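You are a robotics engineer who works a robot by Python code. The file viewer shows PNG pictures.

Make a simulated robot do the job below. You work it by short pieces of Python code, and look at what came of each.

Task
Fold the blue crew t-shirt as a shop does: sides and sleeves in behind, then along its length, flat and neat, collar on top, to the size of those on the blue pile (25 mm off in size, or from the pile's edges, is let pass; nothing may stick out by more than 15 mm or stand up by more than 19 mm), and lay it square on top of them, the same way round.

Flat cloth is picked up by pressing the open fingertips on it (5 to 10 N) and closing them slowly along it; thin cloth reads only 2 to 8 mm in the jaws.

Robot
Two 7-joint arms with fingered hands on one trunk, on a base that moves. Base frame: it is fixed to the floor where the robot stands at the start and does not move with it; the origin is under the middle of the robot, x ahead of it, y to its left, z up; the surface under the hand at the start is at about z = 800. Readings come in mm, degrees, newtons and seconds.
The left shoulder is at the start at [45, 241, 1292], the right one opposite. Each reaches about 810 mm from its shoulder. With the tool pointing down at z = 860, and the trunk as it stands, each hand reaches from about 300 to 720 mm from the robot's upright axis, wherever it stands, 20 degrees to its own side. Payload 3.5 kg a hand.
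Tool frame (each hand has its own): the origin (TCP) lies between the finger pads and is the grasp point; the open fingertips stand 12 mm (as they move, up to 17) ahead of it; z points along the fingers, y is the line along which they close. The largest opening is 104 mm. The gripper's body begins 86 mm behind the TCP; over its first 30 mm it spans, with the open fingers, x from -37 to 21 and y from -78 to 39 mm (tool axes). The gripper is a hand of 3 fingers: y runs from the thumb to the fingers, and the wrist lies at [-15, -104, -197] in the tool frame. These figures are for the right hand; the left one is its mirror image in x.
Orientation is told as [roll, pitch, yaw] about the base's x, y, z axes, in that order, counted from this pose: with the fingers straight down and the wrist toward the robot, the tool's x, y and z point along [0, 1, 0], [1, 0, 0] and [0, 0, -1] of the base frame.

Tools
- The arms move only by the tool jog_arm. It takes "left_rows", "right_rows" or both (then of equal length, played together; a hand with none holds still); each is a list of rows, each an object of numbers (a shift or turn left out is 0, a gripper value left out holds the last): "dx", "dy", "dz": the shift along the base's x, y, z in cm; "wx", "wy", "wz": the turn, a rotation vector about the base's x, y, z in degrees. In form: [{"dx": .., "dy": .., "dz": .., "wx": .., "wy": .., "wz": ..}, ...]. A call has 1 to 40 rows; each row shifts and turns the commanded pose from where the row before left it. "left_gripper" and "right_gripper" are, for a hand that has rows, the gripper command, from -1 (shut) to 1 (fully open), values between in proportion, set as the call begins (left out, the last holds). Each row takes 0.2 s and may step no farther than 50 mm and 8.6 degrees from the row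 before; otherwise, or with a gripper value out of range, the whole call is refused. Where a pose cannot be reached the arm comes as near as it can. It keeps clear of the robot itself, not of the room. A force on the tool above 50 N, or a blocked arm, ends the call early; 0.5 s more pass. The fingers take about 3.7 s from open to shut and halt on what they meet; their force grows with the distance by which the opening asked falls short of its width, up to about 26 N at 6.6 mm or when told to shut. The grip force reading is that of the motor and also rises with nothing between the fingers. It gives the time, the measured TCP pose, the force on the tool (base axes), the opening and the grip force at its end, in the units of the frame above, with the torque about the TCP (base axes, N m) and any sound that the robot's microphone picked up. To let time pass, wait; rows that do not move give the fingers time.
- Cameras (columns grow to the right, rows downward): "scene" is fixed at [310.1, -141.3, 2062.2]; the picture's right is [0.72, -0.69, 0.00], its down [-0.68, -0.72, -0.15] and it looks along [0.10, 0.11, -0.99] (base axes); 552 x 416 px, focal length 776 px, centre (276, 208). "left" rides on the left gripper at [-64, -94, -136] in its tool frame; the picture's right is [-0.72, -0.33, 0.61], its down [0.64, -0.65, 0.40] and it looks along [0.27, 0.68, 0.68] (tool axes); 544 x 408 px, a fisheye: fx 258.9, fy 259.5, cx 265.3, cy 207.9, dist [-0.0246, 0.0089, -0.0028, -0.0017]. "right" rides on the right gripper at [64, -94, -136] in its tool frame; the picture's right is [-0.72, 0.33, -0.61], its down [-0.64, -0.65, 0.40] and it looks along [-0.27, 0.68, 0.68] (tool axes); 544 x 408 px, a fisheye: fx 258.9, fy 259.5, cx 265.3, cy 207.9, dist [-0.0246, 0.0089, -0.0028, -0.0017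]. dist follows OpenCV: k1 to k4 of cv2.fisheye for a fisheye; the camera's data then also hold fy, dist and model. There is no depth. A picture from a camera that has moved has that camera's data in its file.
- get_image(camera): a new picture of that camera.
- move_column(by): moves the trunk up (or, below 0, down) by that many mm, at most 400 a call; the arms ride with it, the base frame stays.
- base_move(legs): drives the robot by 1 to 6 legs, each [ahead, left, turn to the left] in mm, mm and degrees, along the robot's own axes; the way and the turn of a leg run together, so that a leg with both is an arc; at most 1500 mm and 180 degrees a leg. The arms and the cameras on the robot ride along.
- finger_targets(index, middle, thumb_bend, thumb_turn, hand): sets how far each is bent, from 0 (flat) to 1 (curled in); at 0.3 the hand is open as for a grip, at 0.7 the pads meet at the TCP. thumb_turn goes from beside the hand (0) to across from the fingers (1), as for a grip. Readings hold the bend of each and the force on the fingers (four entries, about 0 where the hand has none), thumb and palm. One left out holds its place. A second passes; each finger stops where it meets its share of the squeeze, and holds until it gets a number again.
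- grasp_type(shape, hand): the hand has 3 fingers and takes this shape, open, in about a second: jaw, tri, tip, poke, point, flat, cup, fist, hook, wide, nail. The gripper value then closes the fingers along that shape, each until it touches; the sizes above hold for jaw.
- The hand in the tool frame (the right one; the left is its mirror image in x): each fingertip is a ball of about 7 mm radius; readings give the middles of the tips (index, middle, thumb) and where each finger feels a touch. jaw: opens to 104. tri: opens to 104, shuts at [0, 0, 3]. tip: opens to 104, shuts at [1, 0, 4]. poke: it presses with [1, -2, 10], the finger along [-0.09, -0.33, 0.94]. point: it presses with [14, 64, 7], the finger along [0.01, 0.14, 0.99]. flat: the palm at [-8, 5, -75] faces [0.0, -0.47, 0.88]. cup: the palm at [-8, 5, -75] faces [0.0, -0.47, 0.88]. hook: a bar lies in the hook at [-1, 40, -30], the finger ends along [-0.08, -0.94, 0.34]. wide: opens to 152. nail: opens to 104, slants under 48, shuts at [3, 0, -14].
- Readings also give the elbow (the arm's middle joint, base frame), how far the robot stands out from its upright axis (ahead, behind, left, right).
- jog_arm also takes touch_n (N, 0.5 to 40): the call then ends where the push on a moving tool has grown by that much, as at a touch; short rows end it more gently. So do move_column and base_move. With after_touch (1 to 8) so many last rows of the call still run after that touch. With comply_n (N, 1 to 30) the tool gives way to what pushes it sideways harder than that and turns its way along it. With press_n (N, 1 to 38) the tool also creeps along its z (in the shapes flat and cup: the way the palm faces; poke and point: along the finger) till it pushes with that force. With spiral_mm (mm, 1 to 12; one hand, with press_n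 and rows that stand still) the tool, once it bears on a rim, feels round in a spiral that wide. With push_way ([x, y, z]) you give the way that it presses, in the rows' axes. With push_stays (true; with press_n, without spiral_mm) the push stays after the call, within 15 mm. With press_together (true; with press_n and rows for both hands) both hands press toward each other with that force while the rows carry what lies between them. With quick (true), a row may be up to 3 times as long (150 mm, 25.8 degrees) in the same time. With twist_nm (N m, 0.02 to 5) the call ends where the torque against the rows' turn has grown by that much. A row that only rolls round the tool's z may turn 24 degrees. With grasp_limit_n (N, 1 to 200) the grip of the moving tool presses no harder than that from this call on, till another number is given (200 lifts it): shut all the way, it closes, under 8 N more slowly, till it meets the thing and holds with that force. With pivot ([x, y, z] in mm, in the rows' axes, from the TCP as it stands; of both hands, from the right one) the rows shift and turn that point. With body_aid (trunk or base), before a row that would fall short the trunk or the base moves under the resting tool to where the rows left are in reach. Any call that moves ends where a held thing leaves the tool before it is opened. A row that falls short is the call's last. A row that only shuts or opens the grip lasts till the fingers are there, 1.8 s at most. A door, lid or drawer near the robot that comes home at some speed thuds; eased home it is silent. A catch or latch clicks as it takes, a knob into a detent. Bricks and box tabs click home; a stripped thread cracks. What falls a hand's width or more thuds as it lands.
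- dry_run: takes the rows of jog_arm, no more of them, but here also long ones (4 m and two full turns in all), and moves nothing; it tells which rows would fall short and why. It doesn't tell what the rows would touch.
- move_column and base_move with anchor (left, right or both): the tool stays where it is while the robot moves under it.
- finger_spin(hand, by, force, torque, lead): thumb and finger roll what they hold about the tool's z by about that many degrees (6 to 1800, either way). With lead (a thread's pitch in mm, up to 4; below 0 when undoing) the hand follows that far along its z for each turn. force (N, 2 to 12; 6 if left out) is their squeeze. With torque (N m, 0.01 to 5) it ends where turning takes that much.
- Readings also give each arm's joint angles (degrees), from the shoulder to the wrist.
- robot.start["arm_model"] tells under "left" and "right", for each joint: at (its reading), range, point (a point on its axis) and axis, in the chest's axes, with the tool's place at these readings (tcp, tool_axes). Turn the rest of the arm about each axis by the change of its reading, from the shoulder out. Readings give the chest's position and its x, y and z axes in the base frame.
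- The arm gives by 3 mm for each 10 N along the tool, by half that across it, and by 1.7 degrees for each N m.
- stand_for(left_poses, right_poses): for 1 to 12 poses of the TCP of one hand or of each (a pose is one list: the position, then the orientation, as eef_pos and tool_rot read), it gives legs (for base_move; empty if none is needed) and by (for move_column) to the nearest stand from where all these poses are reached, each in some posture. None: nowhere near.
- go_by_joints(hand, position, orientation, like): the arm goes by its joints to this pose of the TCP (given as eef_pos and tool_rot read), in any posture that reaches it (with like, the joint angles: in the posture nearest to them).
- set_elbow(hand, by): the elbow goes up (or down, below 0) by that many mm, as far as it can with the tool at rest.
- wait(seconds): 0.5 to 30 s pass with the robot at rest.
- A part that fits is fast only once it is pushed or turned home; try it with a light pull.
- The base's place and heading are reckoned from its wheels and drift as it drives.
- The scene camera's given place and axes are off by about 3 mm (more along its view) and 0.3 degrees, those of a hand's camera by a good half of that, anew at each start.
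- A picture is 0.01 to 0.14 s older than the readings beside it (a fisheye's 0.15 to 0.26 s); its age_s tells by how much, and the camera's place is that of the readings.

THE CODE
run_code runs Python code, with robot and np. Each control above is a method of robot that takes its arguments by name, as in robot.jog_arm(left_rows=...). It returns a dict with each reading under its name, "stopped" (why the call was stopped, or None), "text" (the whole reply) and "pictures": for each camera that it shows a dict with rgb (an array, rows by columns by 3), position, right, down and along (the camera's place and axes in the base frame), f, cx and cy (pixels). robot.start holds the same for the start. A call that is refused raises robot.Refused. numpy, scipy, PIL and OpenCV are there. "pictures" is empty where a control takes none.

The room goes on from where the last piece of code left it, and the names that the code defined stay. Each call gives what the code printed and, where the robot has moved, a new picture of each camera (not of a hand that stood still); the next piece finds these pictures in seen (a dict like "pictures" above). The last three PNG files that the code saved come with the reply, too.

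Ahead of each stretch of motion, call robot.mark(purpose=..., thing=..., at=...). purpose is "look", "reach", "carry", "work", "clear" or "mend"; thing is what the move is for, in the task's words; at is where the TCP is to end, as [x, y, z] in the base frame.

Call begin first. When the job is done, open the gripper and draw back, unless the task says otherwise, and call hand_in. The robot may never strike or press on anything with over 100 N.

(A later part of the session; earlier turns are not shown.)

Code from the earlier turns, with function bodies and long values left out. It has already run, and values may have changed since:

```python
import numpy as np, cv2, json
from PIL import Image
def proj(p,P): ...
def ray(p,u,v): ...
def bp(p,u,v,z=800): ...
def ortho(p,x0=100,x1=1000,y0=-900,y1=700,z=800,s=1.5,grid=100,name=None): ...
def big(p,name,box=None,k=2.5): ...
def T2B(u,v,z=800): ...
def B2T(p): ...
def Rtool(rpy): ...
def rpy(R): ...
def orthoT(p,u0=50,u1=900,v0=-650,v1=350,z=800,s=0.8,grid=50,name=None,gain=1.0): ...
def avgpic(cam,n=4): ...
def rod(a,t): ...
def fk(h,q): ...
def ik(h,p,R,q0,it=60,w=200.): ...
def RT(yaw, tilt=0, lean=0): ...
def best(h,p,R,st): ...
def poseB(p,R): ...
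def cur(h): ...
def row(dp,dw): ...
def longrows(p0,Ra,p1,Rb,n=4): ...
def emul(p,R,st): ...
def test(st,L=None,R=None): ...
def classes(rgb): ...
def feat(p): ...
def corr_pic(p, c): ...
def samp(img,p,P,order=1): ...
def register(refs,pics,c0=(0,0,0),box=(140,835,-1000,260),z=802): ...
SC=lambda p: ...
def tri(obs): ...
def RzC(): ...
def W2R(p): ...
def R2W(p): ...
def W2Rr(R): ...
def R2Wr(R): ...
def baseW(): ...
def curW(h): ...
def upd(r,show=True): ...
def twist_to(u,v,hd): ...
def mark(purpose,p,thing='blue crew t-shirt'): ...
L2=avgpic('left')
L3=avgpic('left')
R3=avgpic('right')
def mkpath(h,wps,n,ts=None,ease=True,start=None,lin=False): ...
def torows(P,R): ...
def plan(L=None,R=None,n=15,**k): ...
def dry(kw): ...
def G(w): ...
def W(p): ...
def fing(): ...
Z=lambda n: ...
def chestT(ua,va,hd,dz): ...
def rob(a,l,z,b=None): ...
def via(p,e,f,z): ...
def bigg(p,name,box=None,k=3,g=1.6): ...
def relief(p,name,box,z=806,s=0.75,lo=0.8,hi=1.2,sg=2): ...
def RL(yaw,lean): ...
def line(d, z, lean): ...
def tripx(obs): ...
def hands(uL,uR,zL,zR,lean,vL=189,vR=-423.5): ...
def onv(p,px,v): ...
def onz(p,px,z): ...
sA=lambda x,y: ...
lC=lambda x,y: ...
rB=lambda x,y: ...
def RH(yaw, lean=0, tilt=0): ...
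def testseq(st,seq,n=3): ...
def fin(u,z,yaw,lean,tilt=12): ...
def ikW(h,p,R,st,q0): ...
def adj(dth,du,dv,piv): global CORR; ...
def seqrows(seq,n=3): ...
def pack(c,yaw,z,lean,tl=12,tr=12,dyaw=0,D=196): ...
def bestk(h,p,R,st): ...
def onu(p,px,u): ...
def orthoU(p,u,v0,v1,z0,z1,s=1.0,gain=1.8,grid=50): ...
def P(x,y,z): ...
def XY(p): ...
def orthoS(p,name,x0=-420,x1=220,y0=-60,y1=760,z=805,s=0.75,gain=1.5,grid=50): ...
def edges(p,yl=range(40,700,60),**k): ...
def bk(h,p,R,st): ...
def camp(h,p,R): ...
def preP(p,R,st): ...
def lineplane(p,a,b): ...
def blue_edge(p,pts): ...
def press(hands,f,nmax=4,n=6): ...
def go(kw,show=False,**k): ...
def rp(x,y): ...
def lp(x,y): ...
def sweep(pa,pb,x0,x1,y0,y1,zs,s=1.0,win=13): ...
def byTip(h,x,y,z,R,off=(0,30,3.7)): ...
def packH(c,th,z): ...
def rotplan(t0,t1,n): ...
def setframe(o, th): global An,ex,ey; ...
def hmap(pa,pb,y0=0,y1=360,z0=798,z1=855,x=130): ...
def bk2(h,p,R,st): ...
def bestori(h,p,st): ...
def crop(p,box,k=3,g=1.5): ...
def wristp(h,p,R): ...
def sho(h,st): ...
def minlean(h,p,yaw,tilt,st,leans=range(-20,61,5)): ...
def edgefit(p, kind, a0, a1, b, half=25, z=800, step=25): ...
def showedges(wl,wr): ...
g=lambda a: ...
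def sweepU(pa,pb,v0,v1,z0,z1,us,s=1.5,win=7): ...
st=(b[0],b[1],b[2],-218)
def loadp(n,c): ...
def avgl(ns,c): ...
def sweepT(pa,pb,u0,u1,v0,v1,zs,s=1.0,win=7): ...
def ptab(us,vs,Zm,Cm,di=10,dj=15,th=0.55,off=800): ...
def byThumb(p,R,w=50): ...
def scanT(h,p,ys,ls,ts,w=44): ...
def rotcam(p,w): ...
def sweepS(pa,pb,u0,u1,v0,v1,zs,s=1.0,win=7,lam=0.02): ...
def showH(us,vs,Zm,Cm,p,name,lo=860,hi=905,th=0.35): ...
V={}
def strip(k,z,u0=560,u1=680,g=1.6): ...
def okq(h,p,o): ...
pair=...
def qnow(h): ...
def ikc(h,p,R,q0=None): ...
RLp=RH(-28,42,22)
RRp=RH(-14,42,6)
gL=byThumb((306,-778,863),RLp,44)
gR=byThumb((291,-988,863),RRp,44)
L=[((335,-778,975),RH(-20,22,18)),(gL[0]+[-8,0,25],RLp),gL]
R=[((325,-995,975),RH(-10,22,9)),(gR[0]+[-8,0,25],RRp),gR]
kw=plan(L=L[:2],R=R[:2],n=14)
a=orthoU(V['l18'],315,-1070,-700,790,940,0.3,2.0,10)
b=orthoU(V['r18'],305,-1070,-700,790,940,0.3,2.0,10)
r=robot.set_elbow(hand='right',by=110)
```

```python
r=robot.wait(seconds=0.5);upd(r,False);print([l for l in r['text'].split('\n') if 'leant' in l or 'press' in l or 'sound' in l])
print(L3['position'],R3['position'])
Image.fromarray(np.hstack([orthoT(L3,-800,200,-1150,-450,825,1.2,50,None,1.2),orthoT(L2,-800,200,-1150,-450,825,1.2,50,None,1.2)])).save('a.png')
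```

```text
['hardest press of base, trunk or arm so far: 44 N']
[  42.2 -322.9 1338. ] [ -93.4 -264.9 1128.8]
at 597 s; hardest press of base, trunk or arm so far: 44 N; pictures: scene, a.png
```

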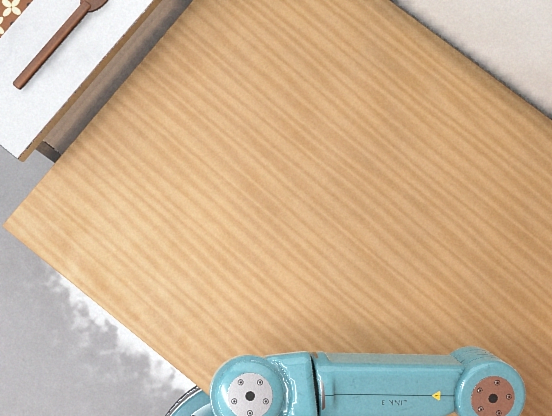

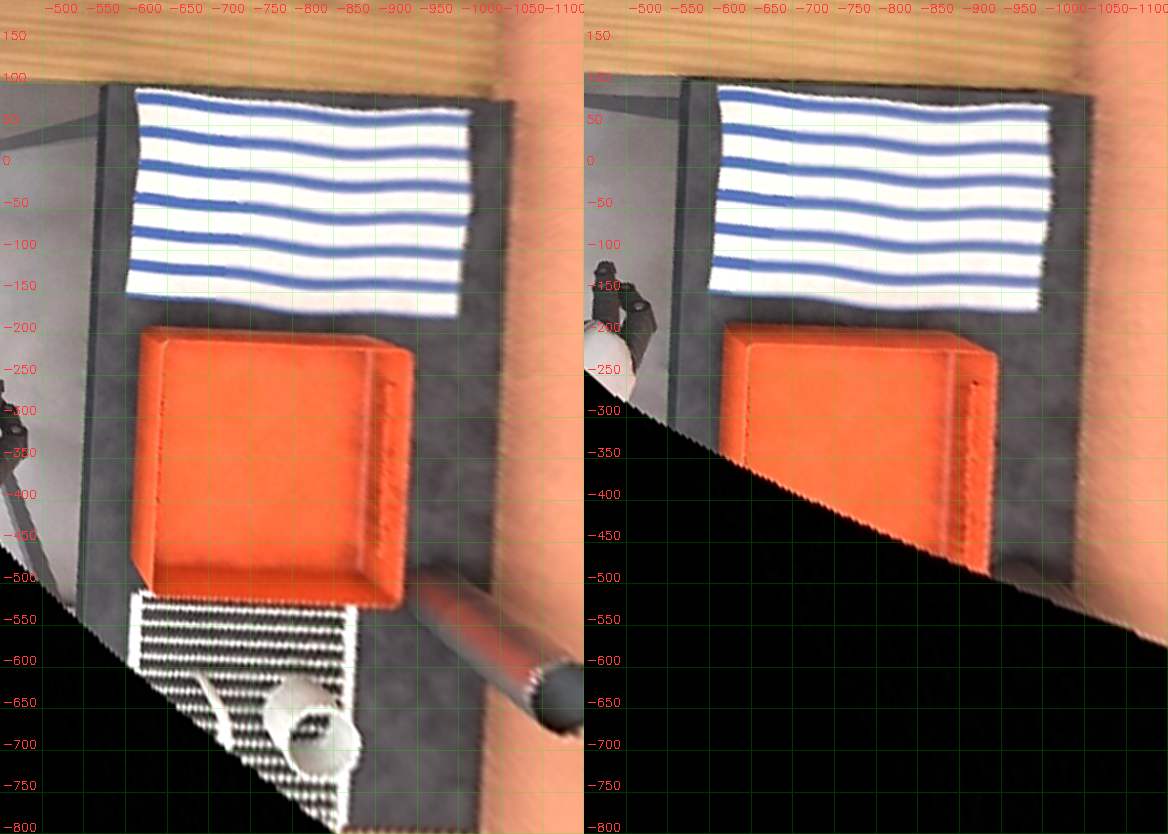

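```python
def warn(r): print([l for l in r['text'].split('\n') if 'leant' in l or 'press' in l or 'sound' in l or 'heard' in l])
gL=byThumb((308,-778,861),RLp,44);gR=byThumb((292,-988,861),RRp,44)
kw=plan(L=[(gL[0]+[-1,0,14],RLp),gL],R=[(gR[0]+[-1,0,14],RRp),gR],n=6)
if dry(kw):
    mark('reach',(318,-890,883))
    r=go(kw,True,touch_n=5);warn(r)
    V['l19'],V['r19']=W(avgpic('left',3)),W(avgpic('right',3))
    bigg(V['l19'],'l.png',None,2,1.7);bigg(V['r19'],'r.png',None,2,1.7)
```

```text
left_rows max step 6.6 0.2
right_rows max step 6.1 0.1
every row is in reach
t 599.1 stopped None baseW [ -28.8 -346.5  -33. ] chest [  50. -397. 1075.] pitch 14.8
  left [ 325.1 -785.7  883.2] rot [-22.2 -41.9 -28. ] F [1.7 0.7 2.5] w 43.2 gf 0.1 elb [ 392. -422.  982.] q [  88   -9 -101   97   -8  -94  113]
  right [ 310.7 -992.4  883.9] rot [ -5.8 -42.  -14. ] F [1.9 0.3 2.9] w 42.7 gf 0.1 elb [-164. -887.  999.] q [ 47  75 -44 108   3 -15  69]
['hardest press of base, trunk or arm so far: 44 N']
at 600 s; hardest press of base, trunk or arm so far: 44 N; pictures: scene, right, left, l.png, r.png
```

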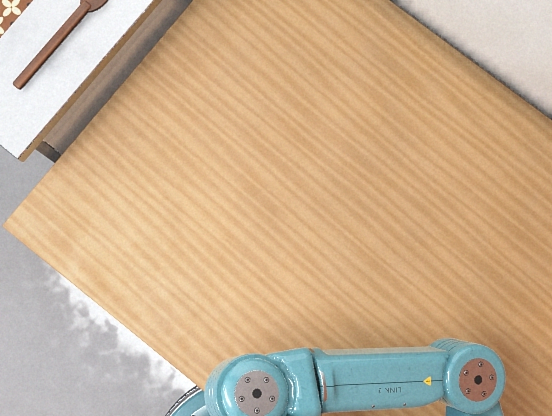

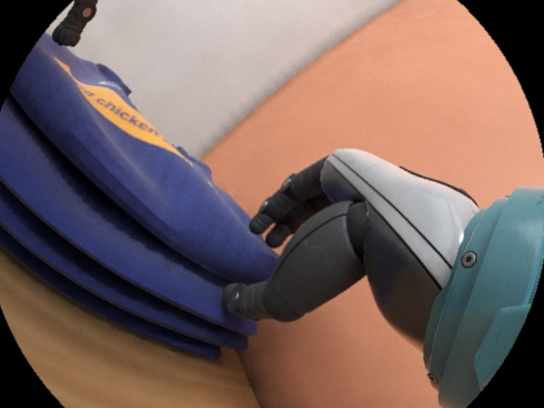

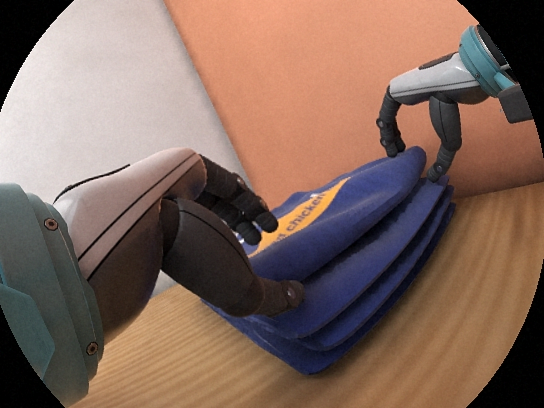

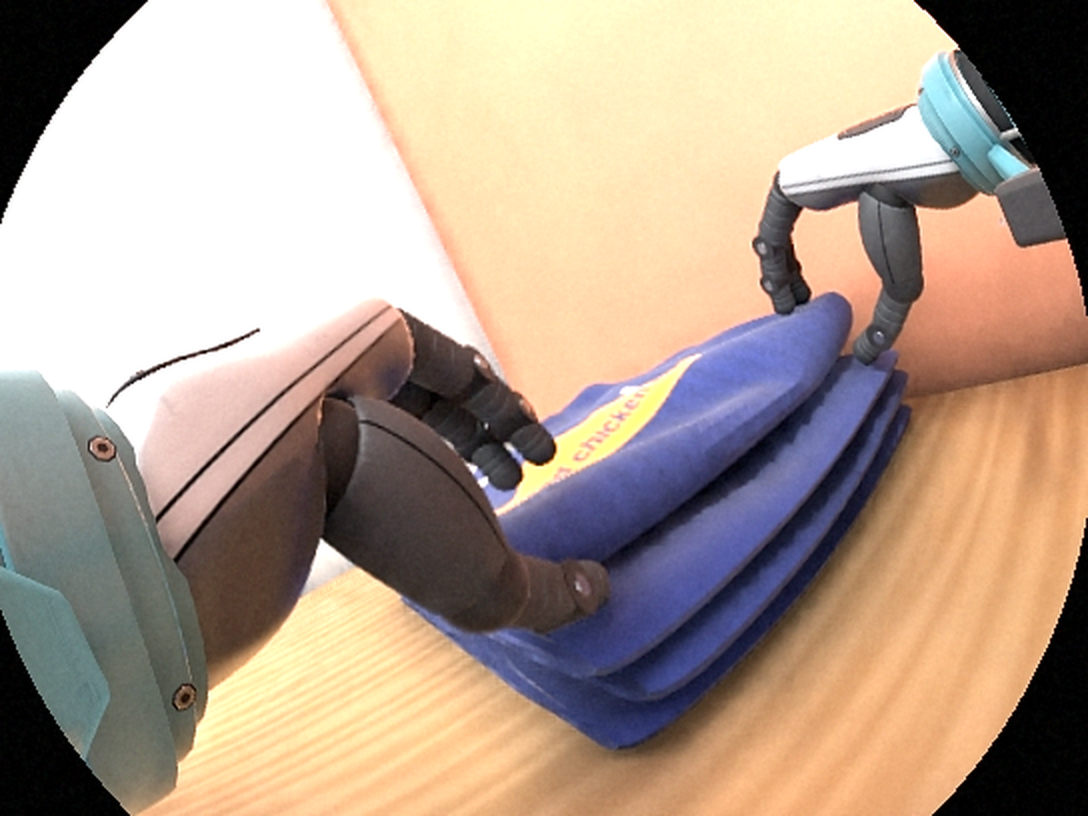

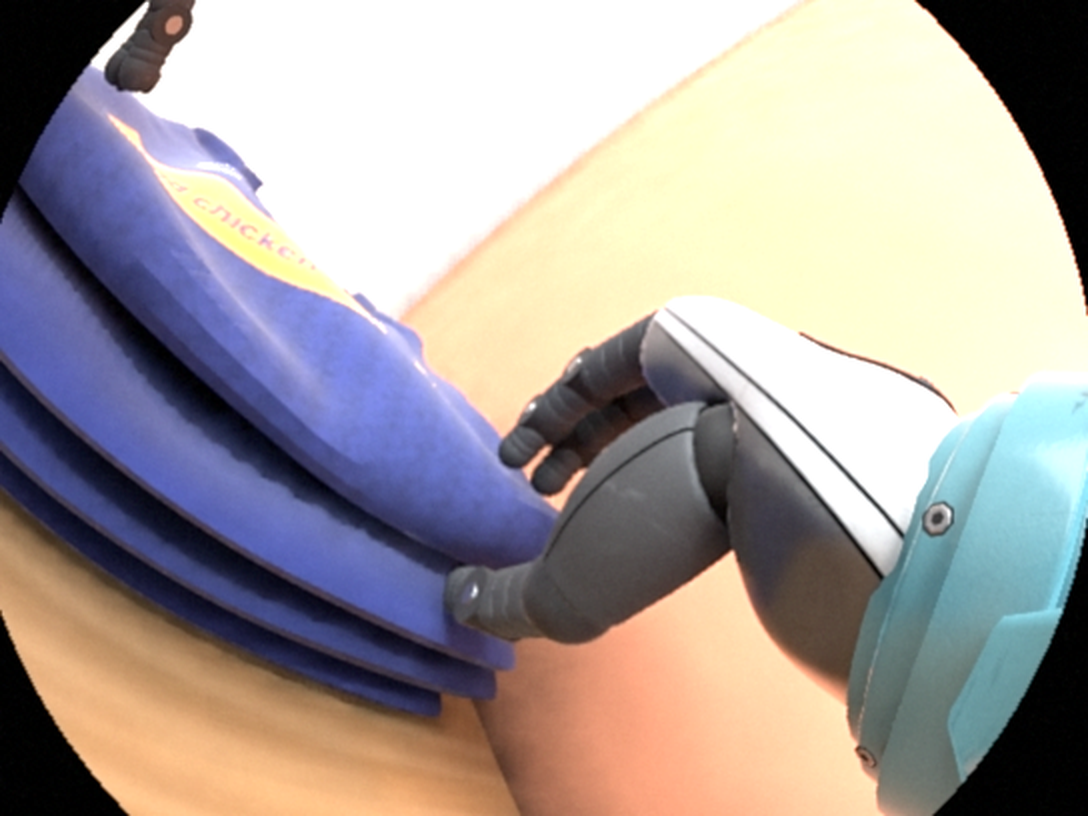

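```python
lp_,rp_=curW('left')[0],curW('right')[0]
kw=plan(L=[(lp_+[7,-2,-0.5],RLp),(lp_+[12,-3,-3.5],RLp)],R=[(rp_+[7,-1,-0.5],RRp),(rp_+[12,-2,-3.5],RRp)],n=7,ease=False)
kw={k:v+Z(4) for k,v in kw.items()}
mark('reach',(330,-892,880))
r=go(kw,True,left_gripper=-1,right_gripper=-1,grasp_limit_n=12);warn(r);fing()
V['l20'],V['r20']=W(avgpic('left',3)),W(avgpic('right',3))
bigg(V['l20'],'l.png',None,2,1.7);bigg(V['r20'],'r.png',None,2,1.7)
```

```text
left_rows max step 2.0 0.1
right_rows max step 2.0 0.1
t 602.7 stopped None baseW [ -28.9 -346.5  -33. ] chest [  50. -397. 1076.] pitch 14.8
  left [ 337.5 -789.4  879.8] rot [-22.3 -42.  -28. ] F [ 0.7 -1.   3.2] w 0.0 gf 12.2 elb [ 387. -406.  943.] q [ 80  -7 -93  96 -16 -90 104]
  right [ 322.7 -994.6  880.1] rot [ -5.8 -42.  -14.1] F [0.7 0.3 3.5] w 0.0 gf 11.7 elb [-152. -889.  992.] q [ 50  73 -47 106   5 -15  66]
['hardest press of base, trunk or arm so far: 44 N']
  left tips [[-3.5, 4.8, 4.4], [11.9, 6.1, 4.8], [-0.1, -13.6, 3.7]] ff [0.0, 0.1, 0.0, 0.0, 0.0, 0.0] {'left_touch': [None, None, [4.6, -29.7, 11.4]]}
  right tips [[10.3, 3.7, 5.1], [-11.5, 5.7, 5.1], [1.4, -14.0, 4.3]] ff [0.0, 0.0, 0.1, 0.1, 0.2, 0.0] {'right_touch': [None, None, [3.6, -31.3, 12.4]]}
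at 603 s; hardest press of base, trunk or arm so far: 44 N; pictures: scene, right, left, l.png, r.png
```

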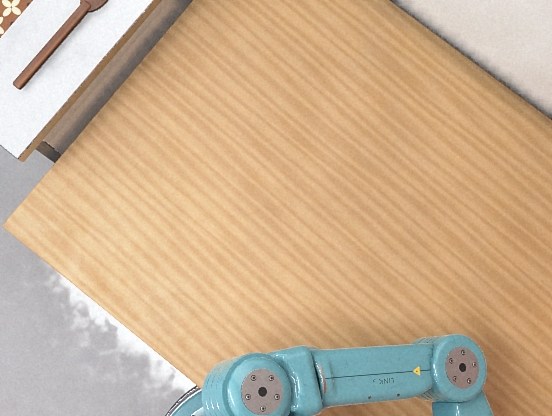

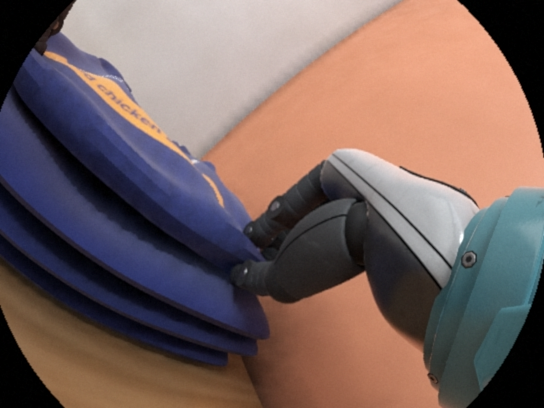

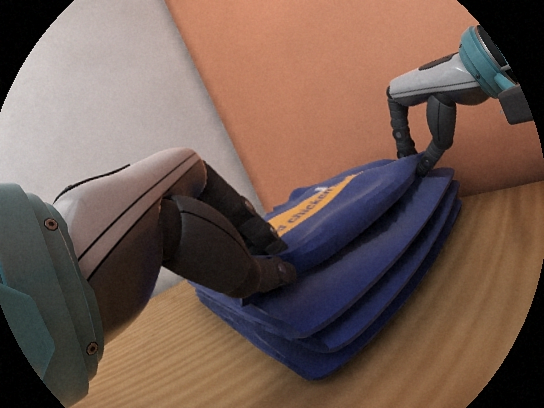

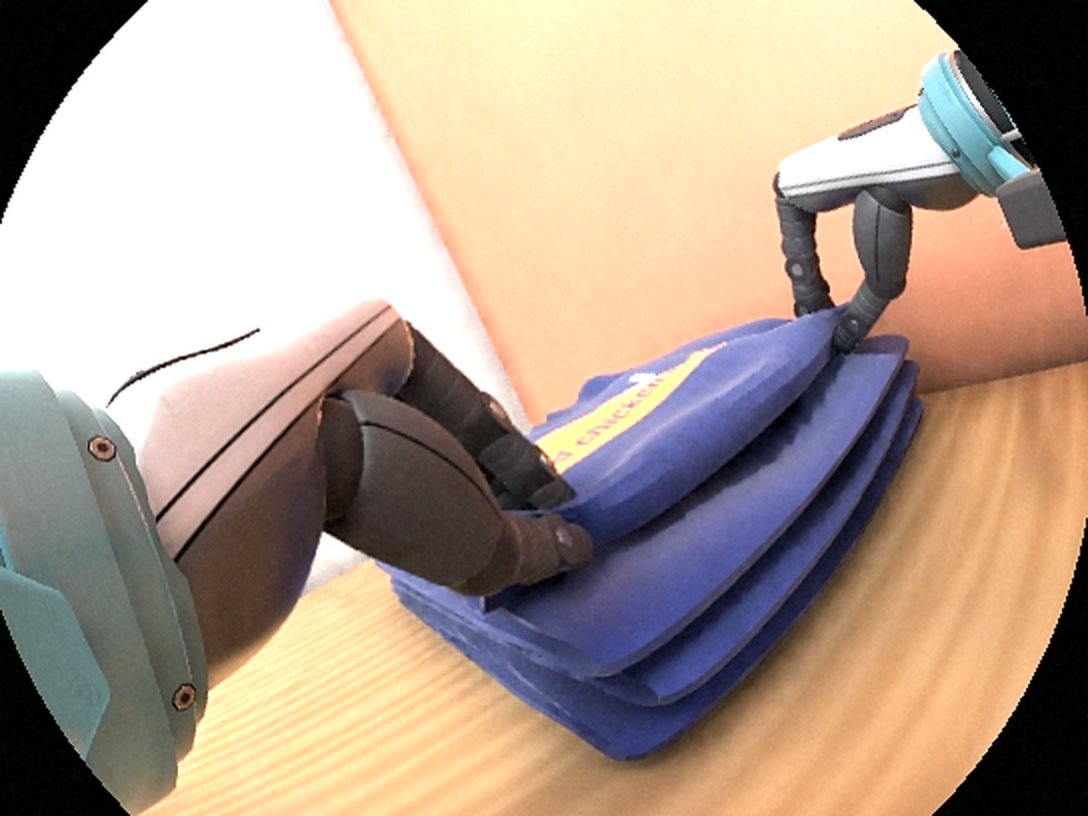

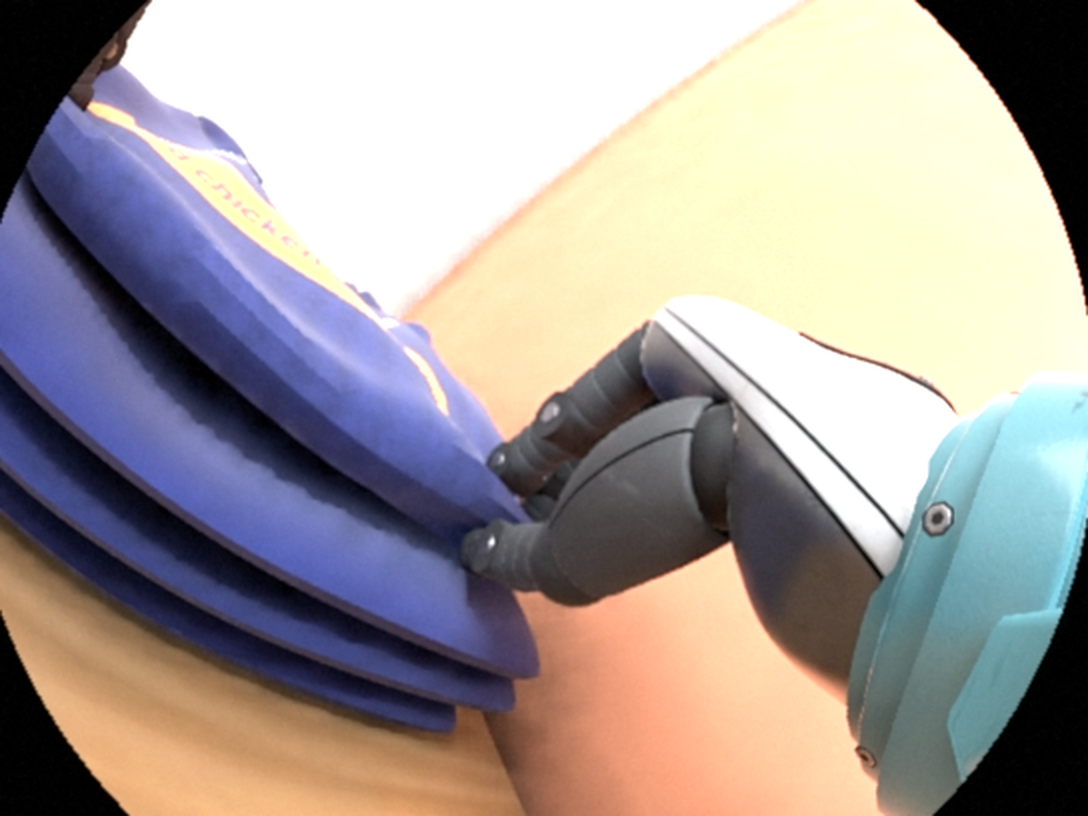

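```python
lp_,rp_=curW('left')[0],curW('right')[0]
kw=plan(L=[(lp_+[-8,-1.5,6],RLp),(lp_+[-51,-9,7],RLp)],R=[(rp_+[-5,-1.2,6],RRp),(rp_+[-35,-8,7],RRp)],n=9)
if dry(kw):
    mark('work',(287,-900,886))
    r=go(kw,True);warn(r);fing()
    V['l21'],V['r21']=W(avgpic('left',3)),W(avgpic('right',3))
    bigg(V['l21'],'l.png',None,2,1.7);bigg(V['r21'],'r.png',None,2,1.7)
    Image.fromarray(np.vstack([np.hstack([orthoU(V[k],620,-1100,-700,850,920,0.55,1.6,20) for k in ('r19','r21')]),np.hstack([orthoU(V[k],280,-1100,-700,790,930,0.55,2.0,20) for k in ('r19','r21')]),np.hstack([orthoU(V[k],280,-1100,-700,790,930,0.55,2.0,20) for k in ('l19','l21')])])).save('a.png')
```

```text
left_rows max step 7.9 0.2
right_rows max step 6.0 0.1
every row is in reach
t 605.7 stopped None baseW [ -28.9 -346.5  -33. ] chest [  50. -398. 1075.] pitch 14.8
  left [ 288.3 -797.7  884.5] rot [-21.6 -42.2 -28. ] F [ 2.3 -0.4  0.5] w 0.0 gf 12.1 elb [ 348. -428.  928.] q [ 75 -14 -92  93 -21 -95 100]
  right [  288.6 -1002.2   885.9] rot [ -6.3 -41.7 -13.8] F [1.9 0.1 0.4] w 0.0 gf 12.2 elb [-182. -883. 1012.] q [ 39  79 -38 109   0 -12  74]
['hardest press of base, trunk or arm so far: 44 N']
  left tips [[-3.8, 5.0, 4.6], [13.0, 4.6, 4.6], [-0.1, -13.6, 3.7]] ff [0.1, 0.1, 0.0, 0.1, 0.0, 0.1] {'left_touch': [None, None, [4.6, -29.7, 11.4]]}
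  right tips [[10.3, 3.7, 5.1], [-11.5, 5.7, 5.1], [1.4, -14.0, 4.3]] ff [0.1, 0.1, 0.0, 0.0, 0.0, 0.0] {'right_touch': [None, None, [3.6, -31.3, 12.4]]}
at 609 s; hardest press of base, trunk or arm so far: 44 N; pictures: scene, right, left, l.png, r.png, a.png
```

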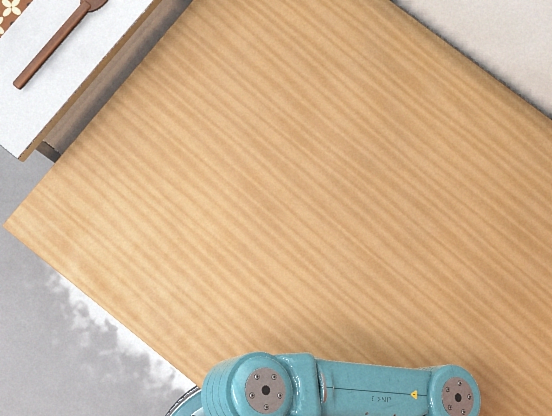

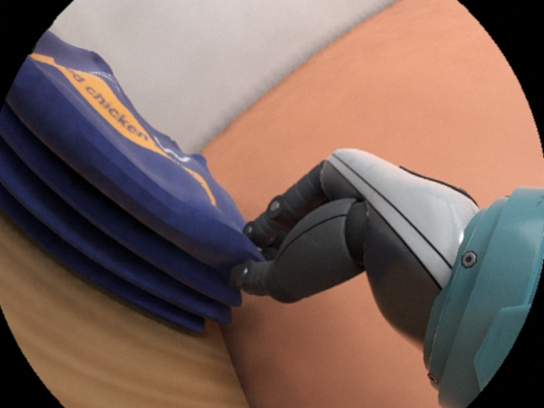

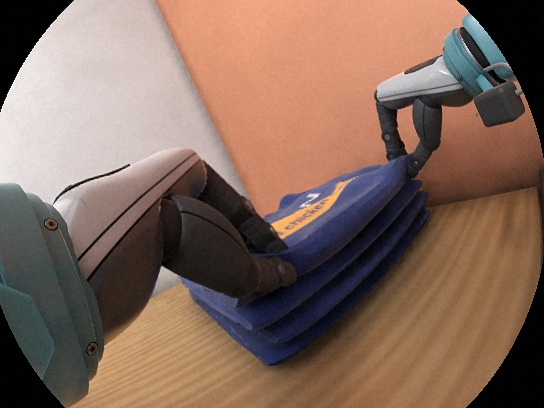

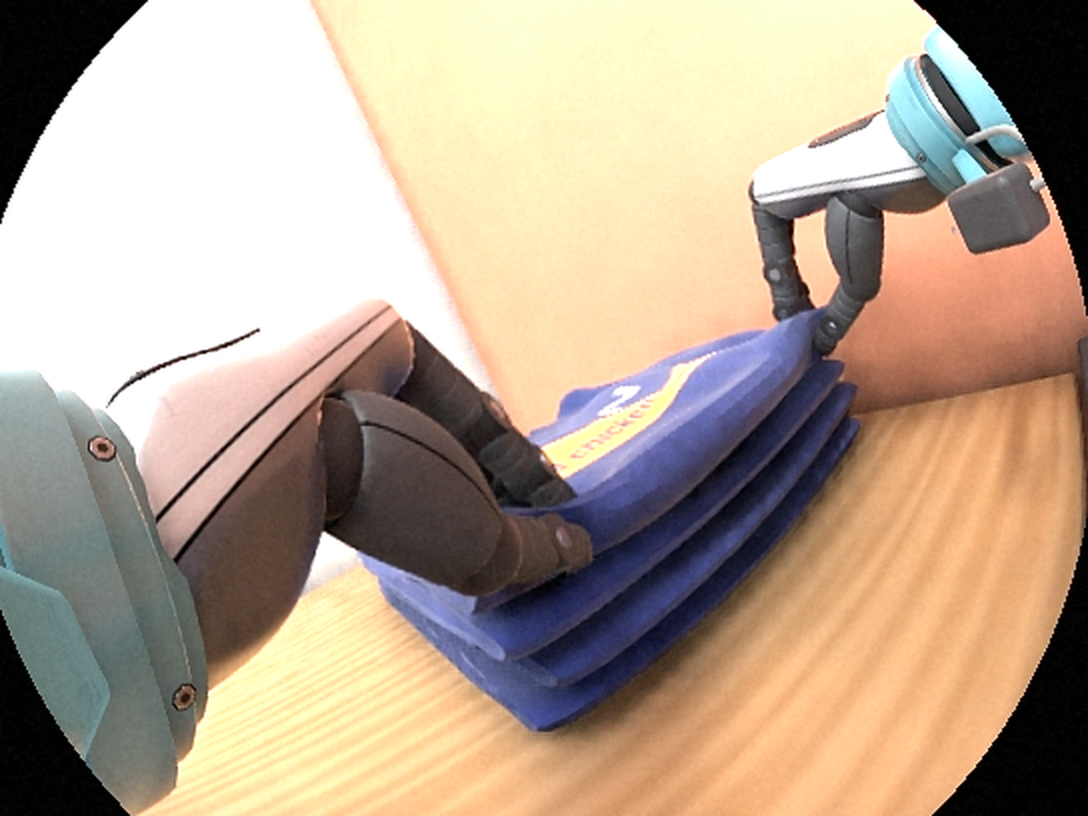

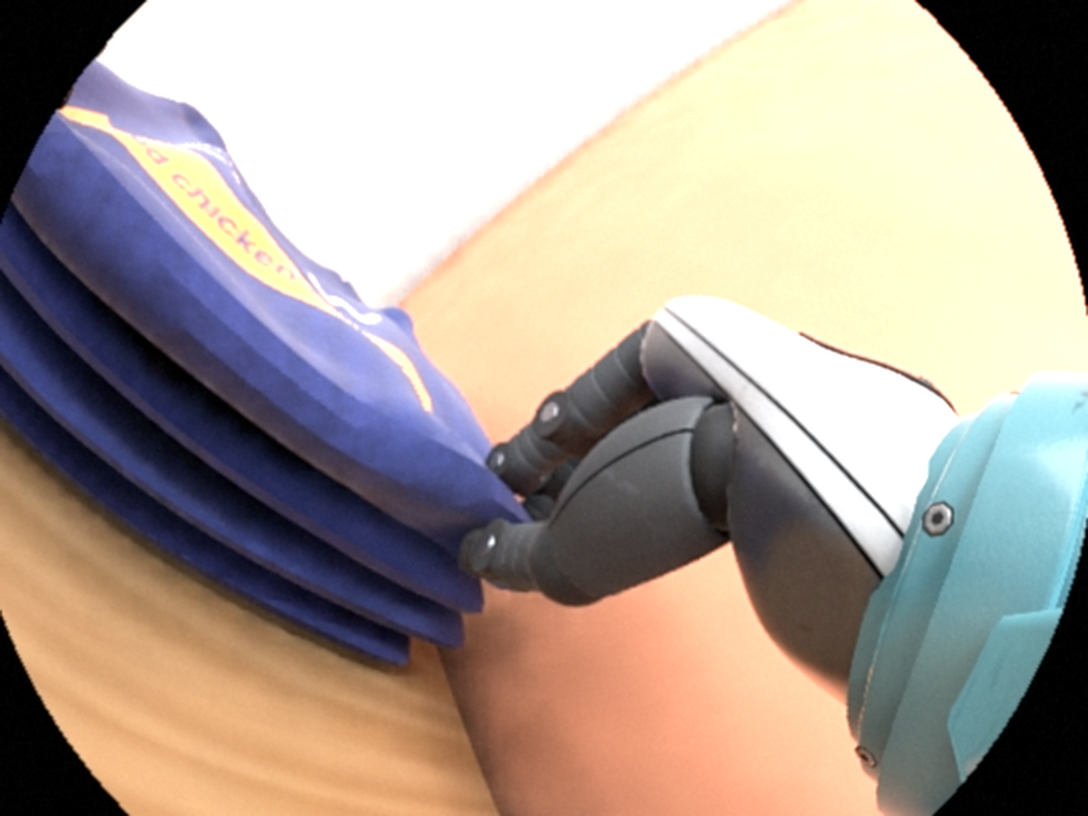

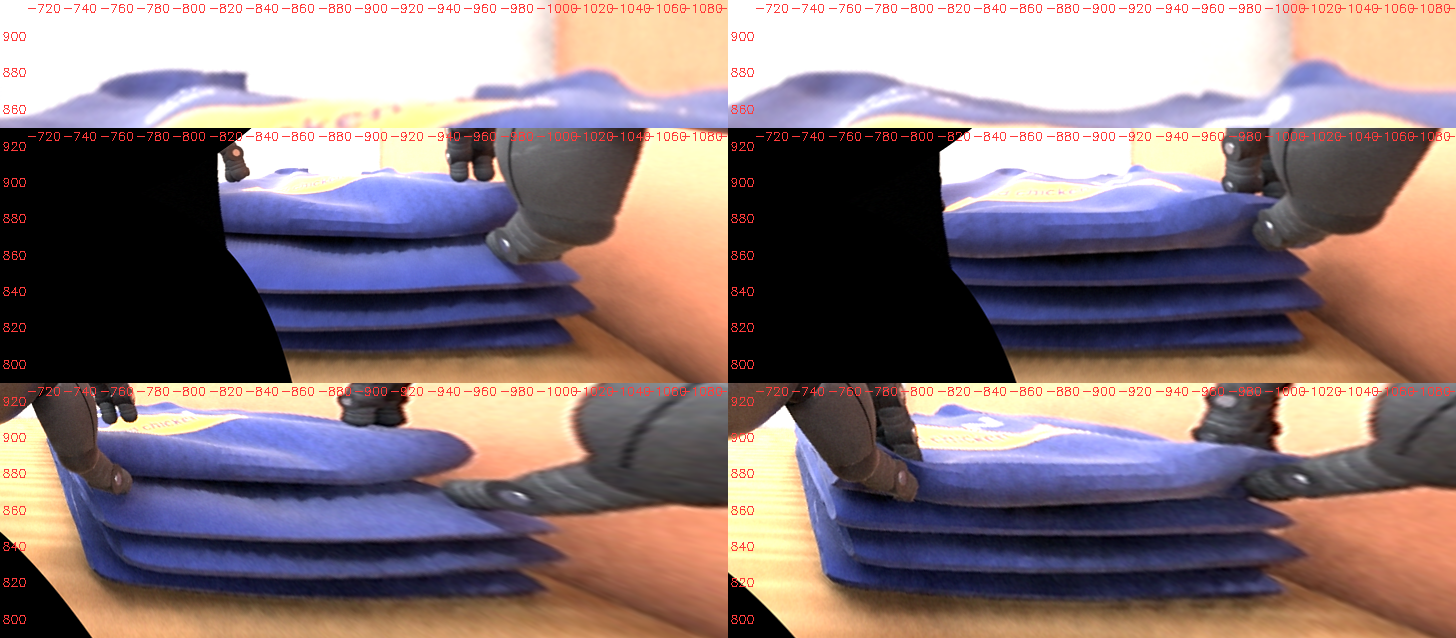

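```python
lp_,rp_=curW('left')[0],curW('right')[0]
kw=plan(L=[(lp_+[-14,3,1],RLp)],R=[(rp_+[-14,2,0],RRp)],n=7,ease=False)
mark('clear',(274,-898,886))
r=go(kw,True,left_gripper=G(44),right_gripper=G(44),grasp_limit_n=200);warn(r)
lp_,rp_=curW('left')[0],curW('right')[0]
L=[(lp_+[-3,2,40],RLp),((320,-778,1000),RH(-20,20,20)),((400,-765,1060),RH(-8,0,12))]
R=[(rp_+[-3,1,40],RRp),((325,-1000,1000),RH(-10,20,9)),((400,-1000,1060),RH(-5,-3,12))]
kw=plan(L=L,R=R,n=15)
if dry(kw):
    mark('reach',(400,-882,1060))
    r=go(kw,True);warn(r)
    V['l22'],V['r22']=W(avgpic('left',10)),W(avgpic('right',10));wl,wr=V['l22'],V['r22']
    Image.fromarray(np.hstack([orthoT(p,240,700,-1080,-710,880,0.5,20,None,1.5) for p in (wl,wr)])).save('a.png')
    bigg(wr,'r.png',(0,20,300,380),3,1.5)
    us,vs,Zm,Cm=sweepS(wl,rotcam(wr,(0,-0.6,0)),260,635,-1045,-750,np.arange(862,912,1.0));ptab(us,vs,Zm,Cm,15,15,0.35);showH(us,vs,Zm,Cm,wr,'h.png')
```

```text
left_rows max step 2.1 0.1
right_rows max step 2.0 0.1
t 610.8 stopped None baseW [ -28.8 -346.5  -33. ] chest [  50. -398. 1074.] pitch 14.9
  left [ 274.8 -795.2  885.5] rot [-21.8 -41.8 -28.1] F [ 1.7  0.4 -0.2] w 43.7 gf 0.1 elb [ 337. -428.  916.] q [ 72 -16 -91  94 -23 -96  97]
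  right [  275.  -1000.8   885.9] rot [ -5.8 -42.1 -14. ] F [ 1.6 -0.1 -0.1] w 44.4 gf 0.1 elb [-194. -879. 1017.] q [ 28  81 -27 111  -7 -10  81]
['hardest press of base, trunk or arm so far: 44 N']
left_rows max step 19.0 4.6
right_rows max step 18.9 4.2
every row is in reach
t 614.3 stopped None baseW [ -28.9 -346.5  -33. ] chest [  50. -398. 1075.] pitch 14.8
  left [ 398.6 -765.2 1059.9] rot [-12.    0.1  -8.1] F [ 0.1 -0.  -0.8] w 43.7 gf 0.0 elb [ 370. -442. 1151.] q [ 119  -15  -71   60   55 -104   95]
  right [ 399.6 -999.7 1059.7] rot [-12.3   2.8  -4.9] F [-0.7 -0.4  0.4] w 44.4 gf 0.1 elb [  84. -868. 1122.] q [113  31 -58  51  68 -86 -17]
['hardest press of base, trunk or arm so far: 44 N']
   v  755  770  785  800  815  830  845  860  875  890  905  920  935  950  965  980  995 1010 1025 1040
 630    .    .    .   62    .    .   71   66   95    .    .    .    .    .    .    .    .   84   80   78
 615    .    .    .   68   96    .    .    .    .    .    .   77   65    .    .    .    .    .   79   82
 600    .    .    .   79    .    .    .    .    .    .   64   68   72    .    .    .    .    .   78   83
 585   85    .   87   83    .    .   71   69   66   66   67   69    .   74   74   75    .    .   78   84
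 570    .    .   88   85   82   73   71   70   68   66   68   69   70   73   75   76   77   86   80   76
 555   80   86   84   84   80   75   72   71   68   66   67   68   71   72   74   75   79   87   81   76
 540   82   85   83   81   80   77   74   71   67   66   67   68   71   72   74   74   78   86   82  108
 525   81   85   80   80   82   81    .  102  100  100   68   70   71   73   74   75   77   81   81  108
 510   80   84   80   79   84   86   84   79  101  100  100   70   71   73  107   77   77   82   80  111
 495   76   83   79   79   86   87   85   79   74   71   69   70   73   77   81  110   79   82   80  107
 480   73   82   79   79   85   88   86   79   75   71   70   71   76   81   84  111   83   84   79   71
 465   75   81   78  107   85   89   87   80   75   73   73   75   78   82   86   87   85   84   80   71
 450   75   79   77   77   84   90   88   81   76   75   75   77   79   83   87   89   86   85   83   71
 435   75   79   77   76   83   89   90   84   78   77   78   78   80   85   89   90   87   87    .    .
 420   74   80   77   75   82   86   91   88   81   79   80   79   80   85   89   90   88   88    .  109
 405   75   81   78   74   79   86   92   90   84   82   82   80   80   85   90   90   89   89    .    .
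 390   74   81   78   74   76   85   91   91   88   87   84   81   82   87   91   89   89   89    .    .
 375    .    .   77   74   76   83   90   91   90   89   85   82   83   89   91   87   87   90   92   84
 360    .    .    .   75   76   80   86   89   89   88   86   84   86   91   91   86   86   89   93   85
 345    .    .    .    .   77   80   82   84   84   85   87   88   89   91   90   85   84   88    .   68
 330    .    .    .    .    .   80   81   82   82   83   86   88   89   91   89   85   83   86   77   68
 315    .    .    .    .    .    .   80   80   80   80   82   86   89   90   88   85   82   83   76   68
 300    .    .    .    .    .    .    .   80   79   78   78   81   85   87   87   85   83   83   75   84
 285    .    .    .    .    .    .    .   79   79   78   77   78   80   84   86   86   85   84    .   66
 270    .    .    .    .    .    .    .    .   78   78   77   76   76   83   83    .   88   84    .   67
at 614 s; hardest press of base, trunk or arm so far: 44 N; pictures: scene, right, left, a.png, r.png, h.png
```

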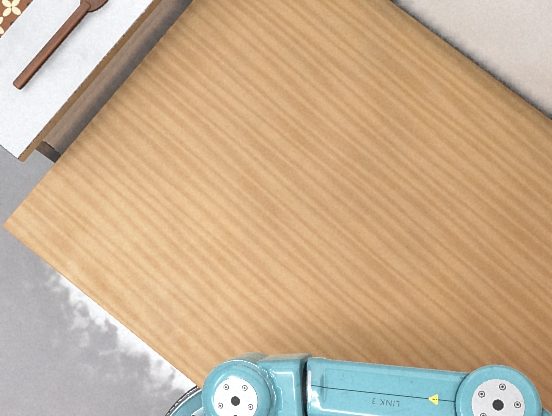

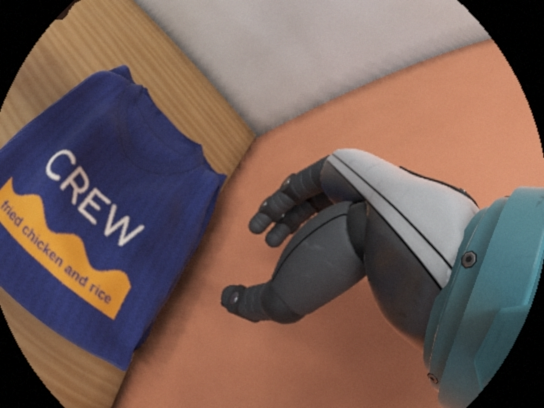

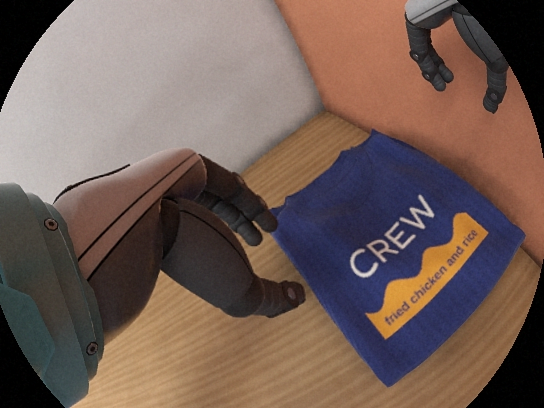

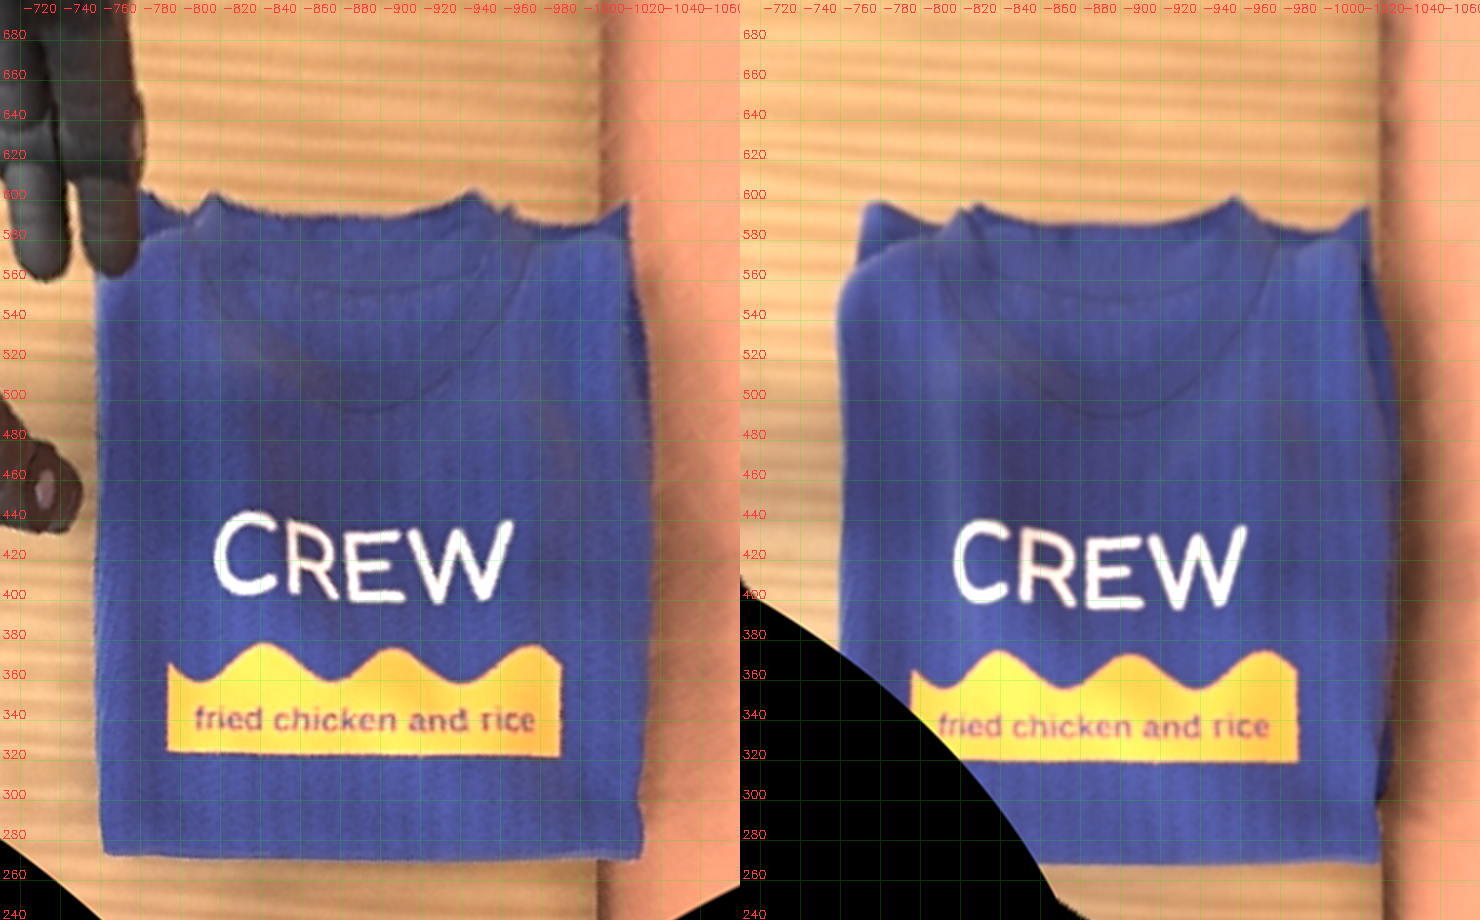

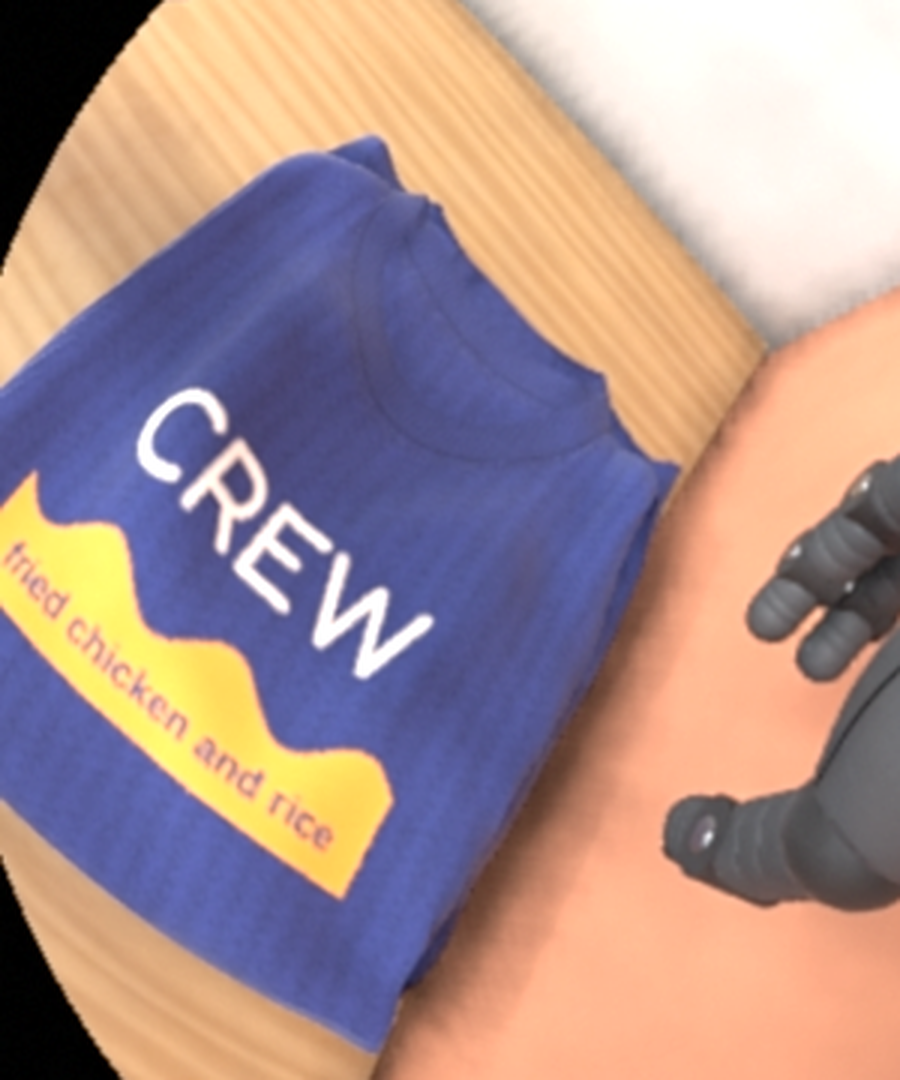

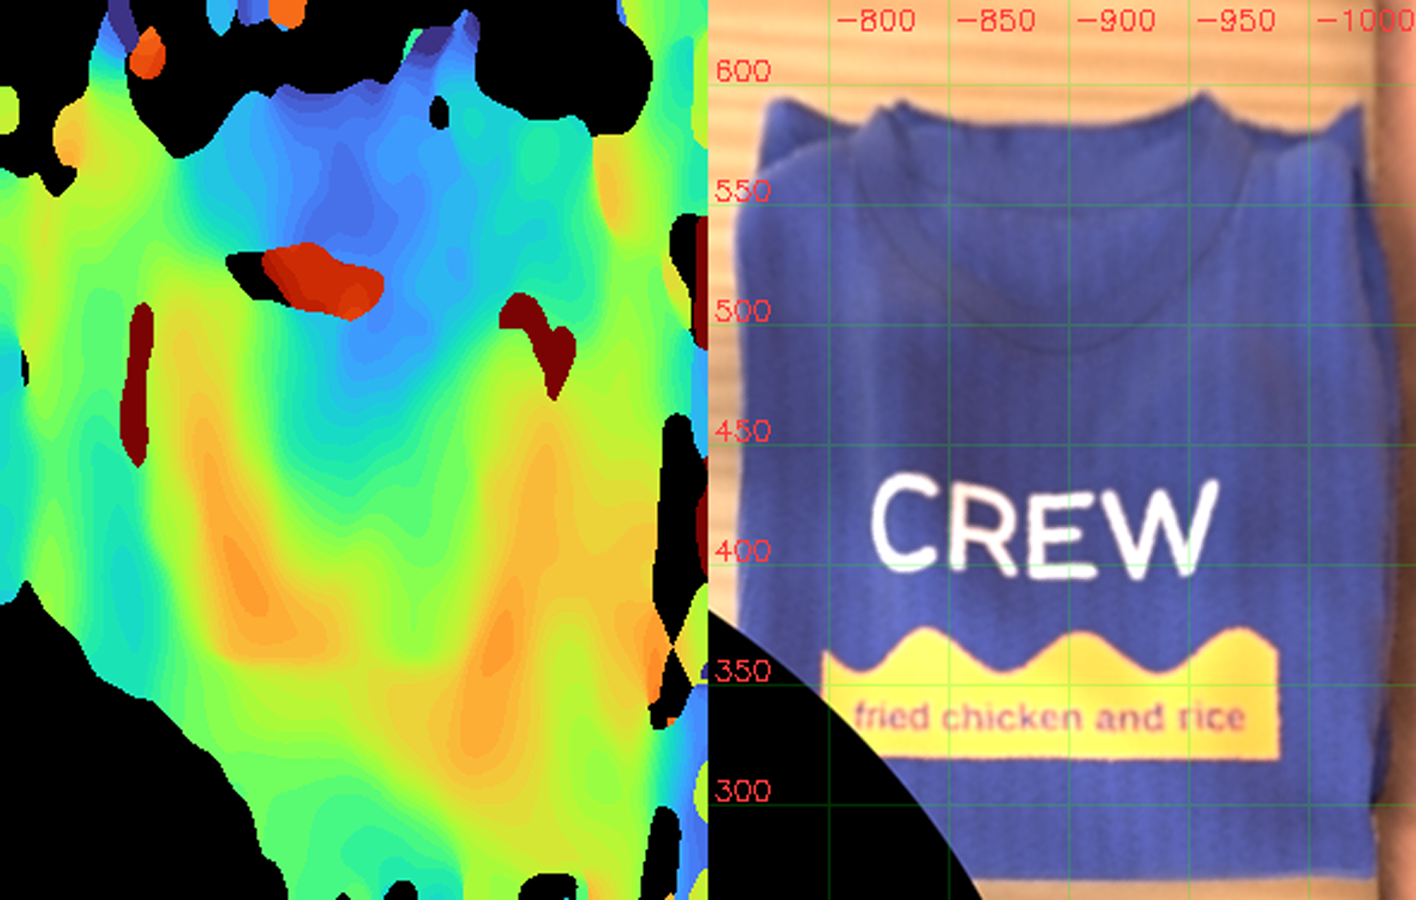

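```python
RRn=RH(-18,10,5)
print([(p,round(bk2('right',p,RRn,st)[1],1)) for p in ((537,-893,900),(537,-893,868),(570,-893,868))])
L=[((380,-690,1065),RH(-22,0,10))];R=[((500,-935,975),RH(-13,6,8)),((537,-893,895),RRn)]
PLp,RLq=mkpath('left',L,12);PRp,RRq=mkpath('right',R,12)
print([int(np.linalg.norm(camp('right',PRp[i],RRq[i])-PLp[i])) for i in range(13)],[int(np.linalg.norm(camp('right',PRp[i],RRq[i])-camp('left',PLp[i],RLq[i]))) for i in range(13)])
kw=plan(L=L,R=R,n=12)
if dry(kw):
    mark('reach',(537,-893,895))
    r=go(kw,True,right_gripper=-1);warn(r)
    V['l23'],V['r23']=W(avgpic('left',4)),W(avgpic('right',4))
    Image.fromarray(pair('l23','r23',868,400,680,1.7)).save('a.png');bigg(V['l23'],'l.png',None,2,1.5);bigg(V['r23'],'r.png',None,2,1.7)
```

```text
[((537, -893, 900), np.float64(0.1)), ((537, -893, 868), np.float64(0.1)), ((570, -893, 868), np.float64(0.1))]
[199, 193, 179, 162, 147, 134, 124, 117, 114, 115, 121, 128, 132] [118, 120, 125, 136, 150, 166, 183, 201, 219, 239, 260, 275, 283]
left_rows max step 7.6 1.4
right_rows max step 24.8 2.1
every row is in reach
t 617.2 stopped None baseW [ -28.9 -346.5  -33. ] chest [  50. -398. 1076.] pitch 14.8
  left [ 380.6 -689.2 1065.4] rot [ -9.9   0.  -21.8] F [ 0.6 -0.4 -0.3] w 43.7 gf 0.0 elb [ 427. -364. 1189.] q [127   4 -79  90  74 -98  98]
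  right [ 537.3 -893.1  895.5] rot [ -4.8  -9.9 -18.3] F [-0.  -0.1  0.9] w 0.0 gf 2.6 elb [ 134. -833. 1020.] q [ 92  20 -63  61  47 -61  22]
['hardest press of base, trunk or arm so far: 44 N']
at 617 s; hardest press of base, trunk or arm so far: 44 N; pictures: scene, right, left, a.png, l.png, r.png
```

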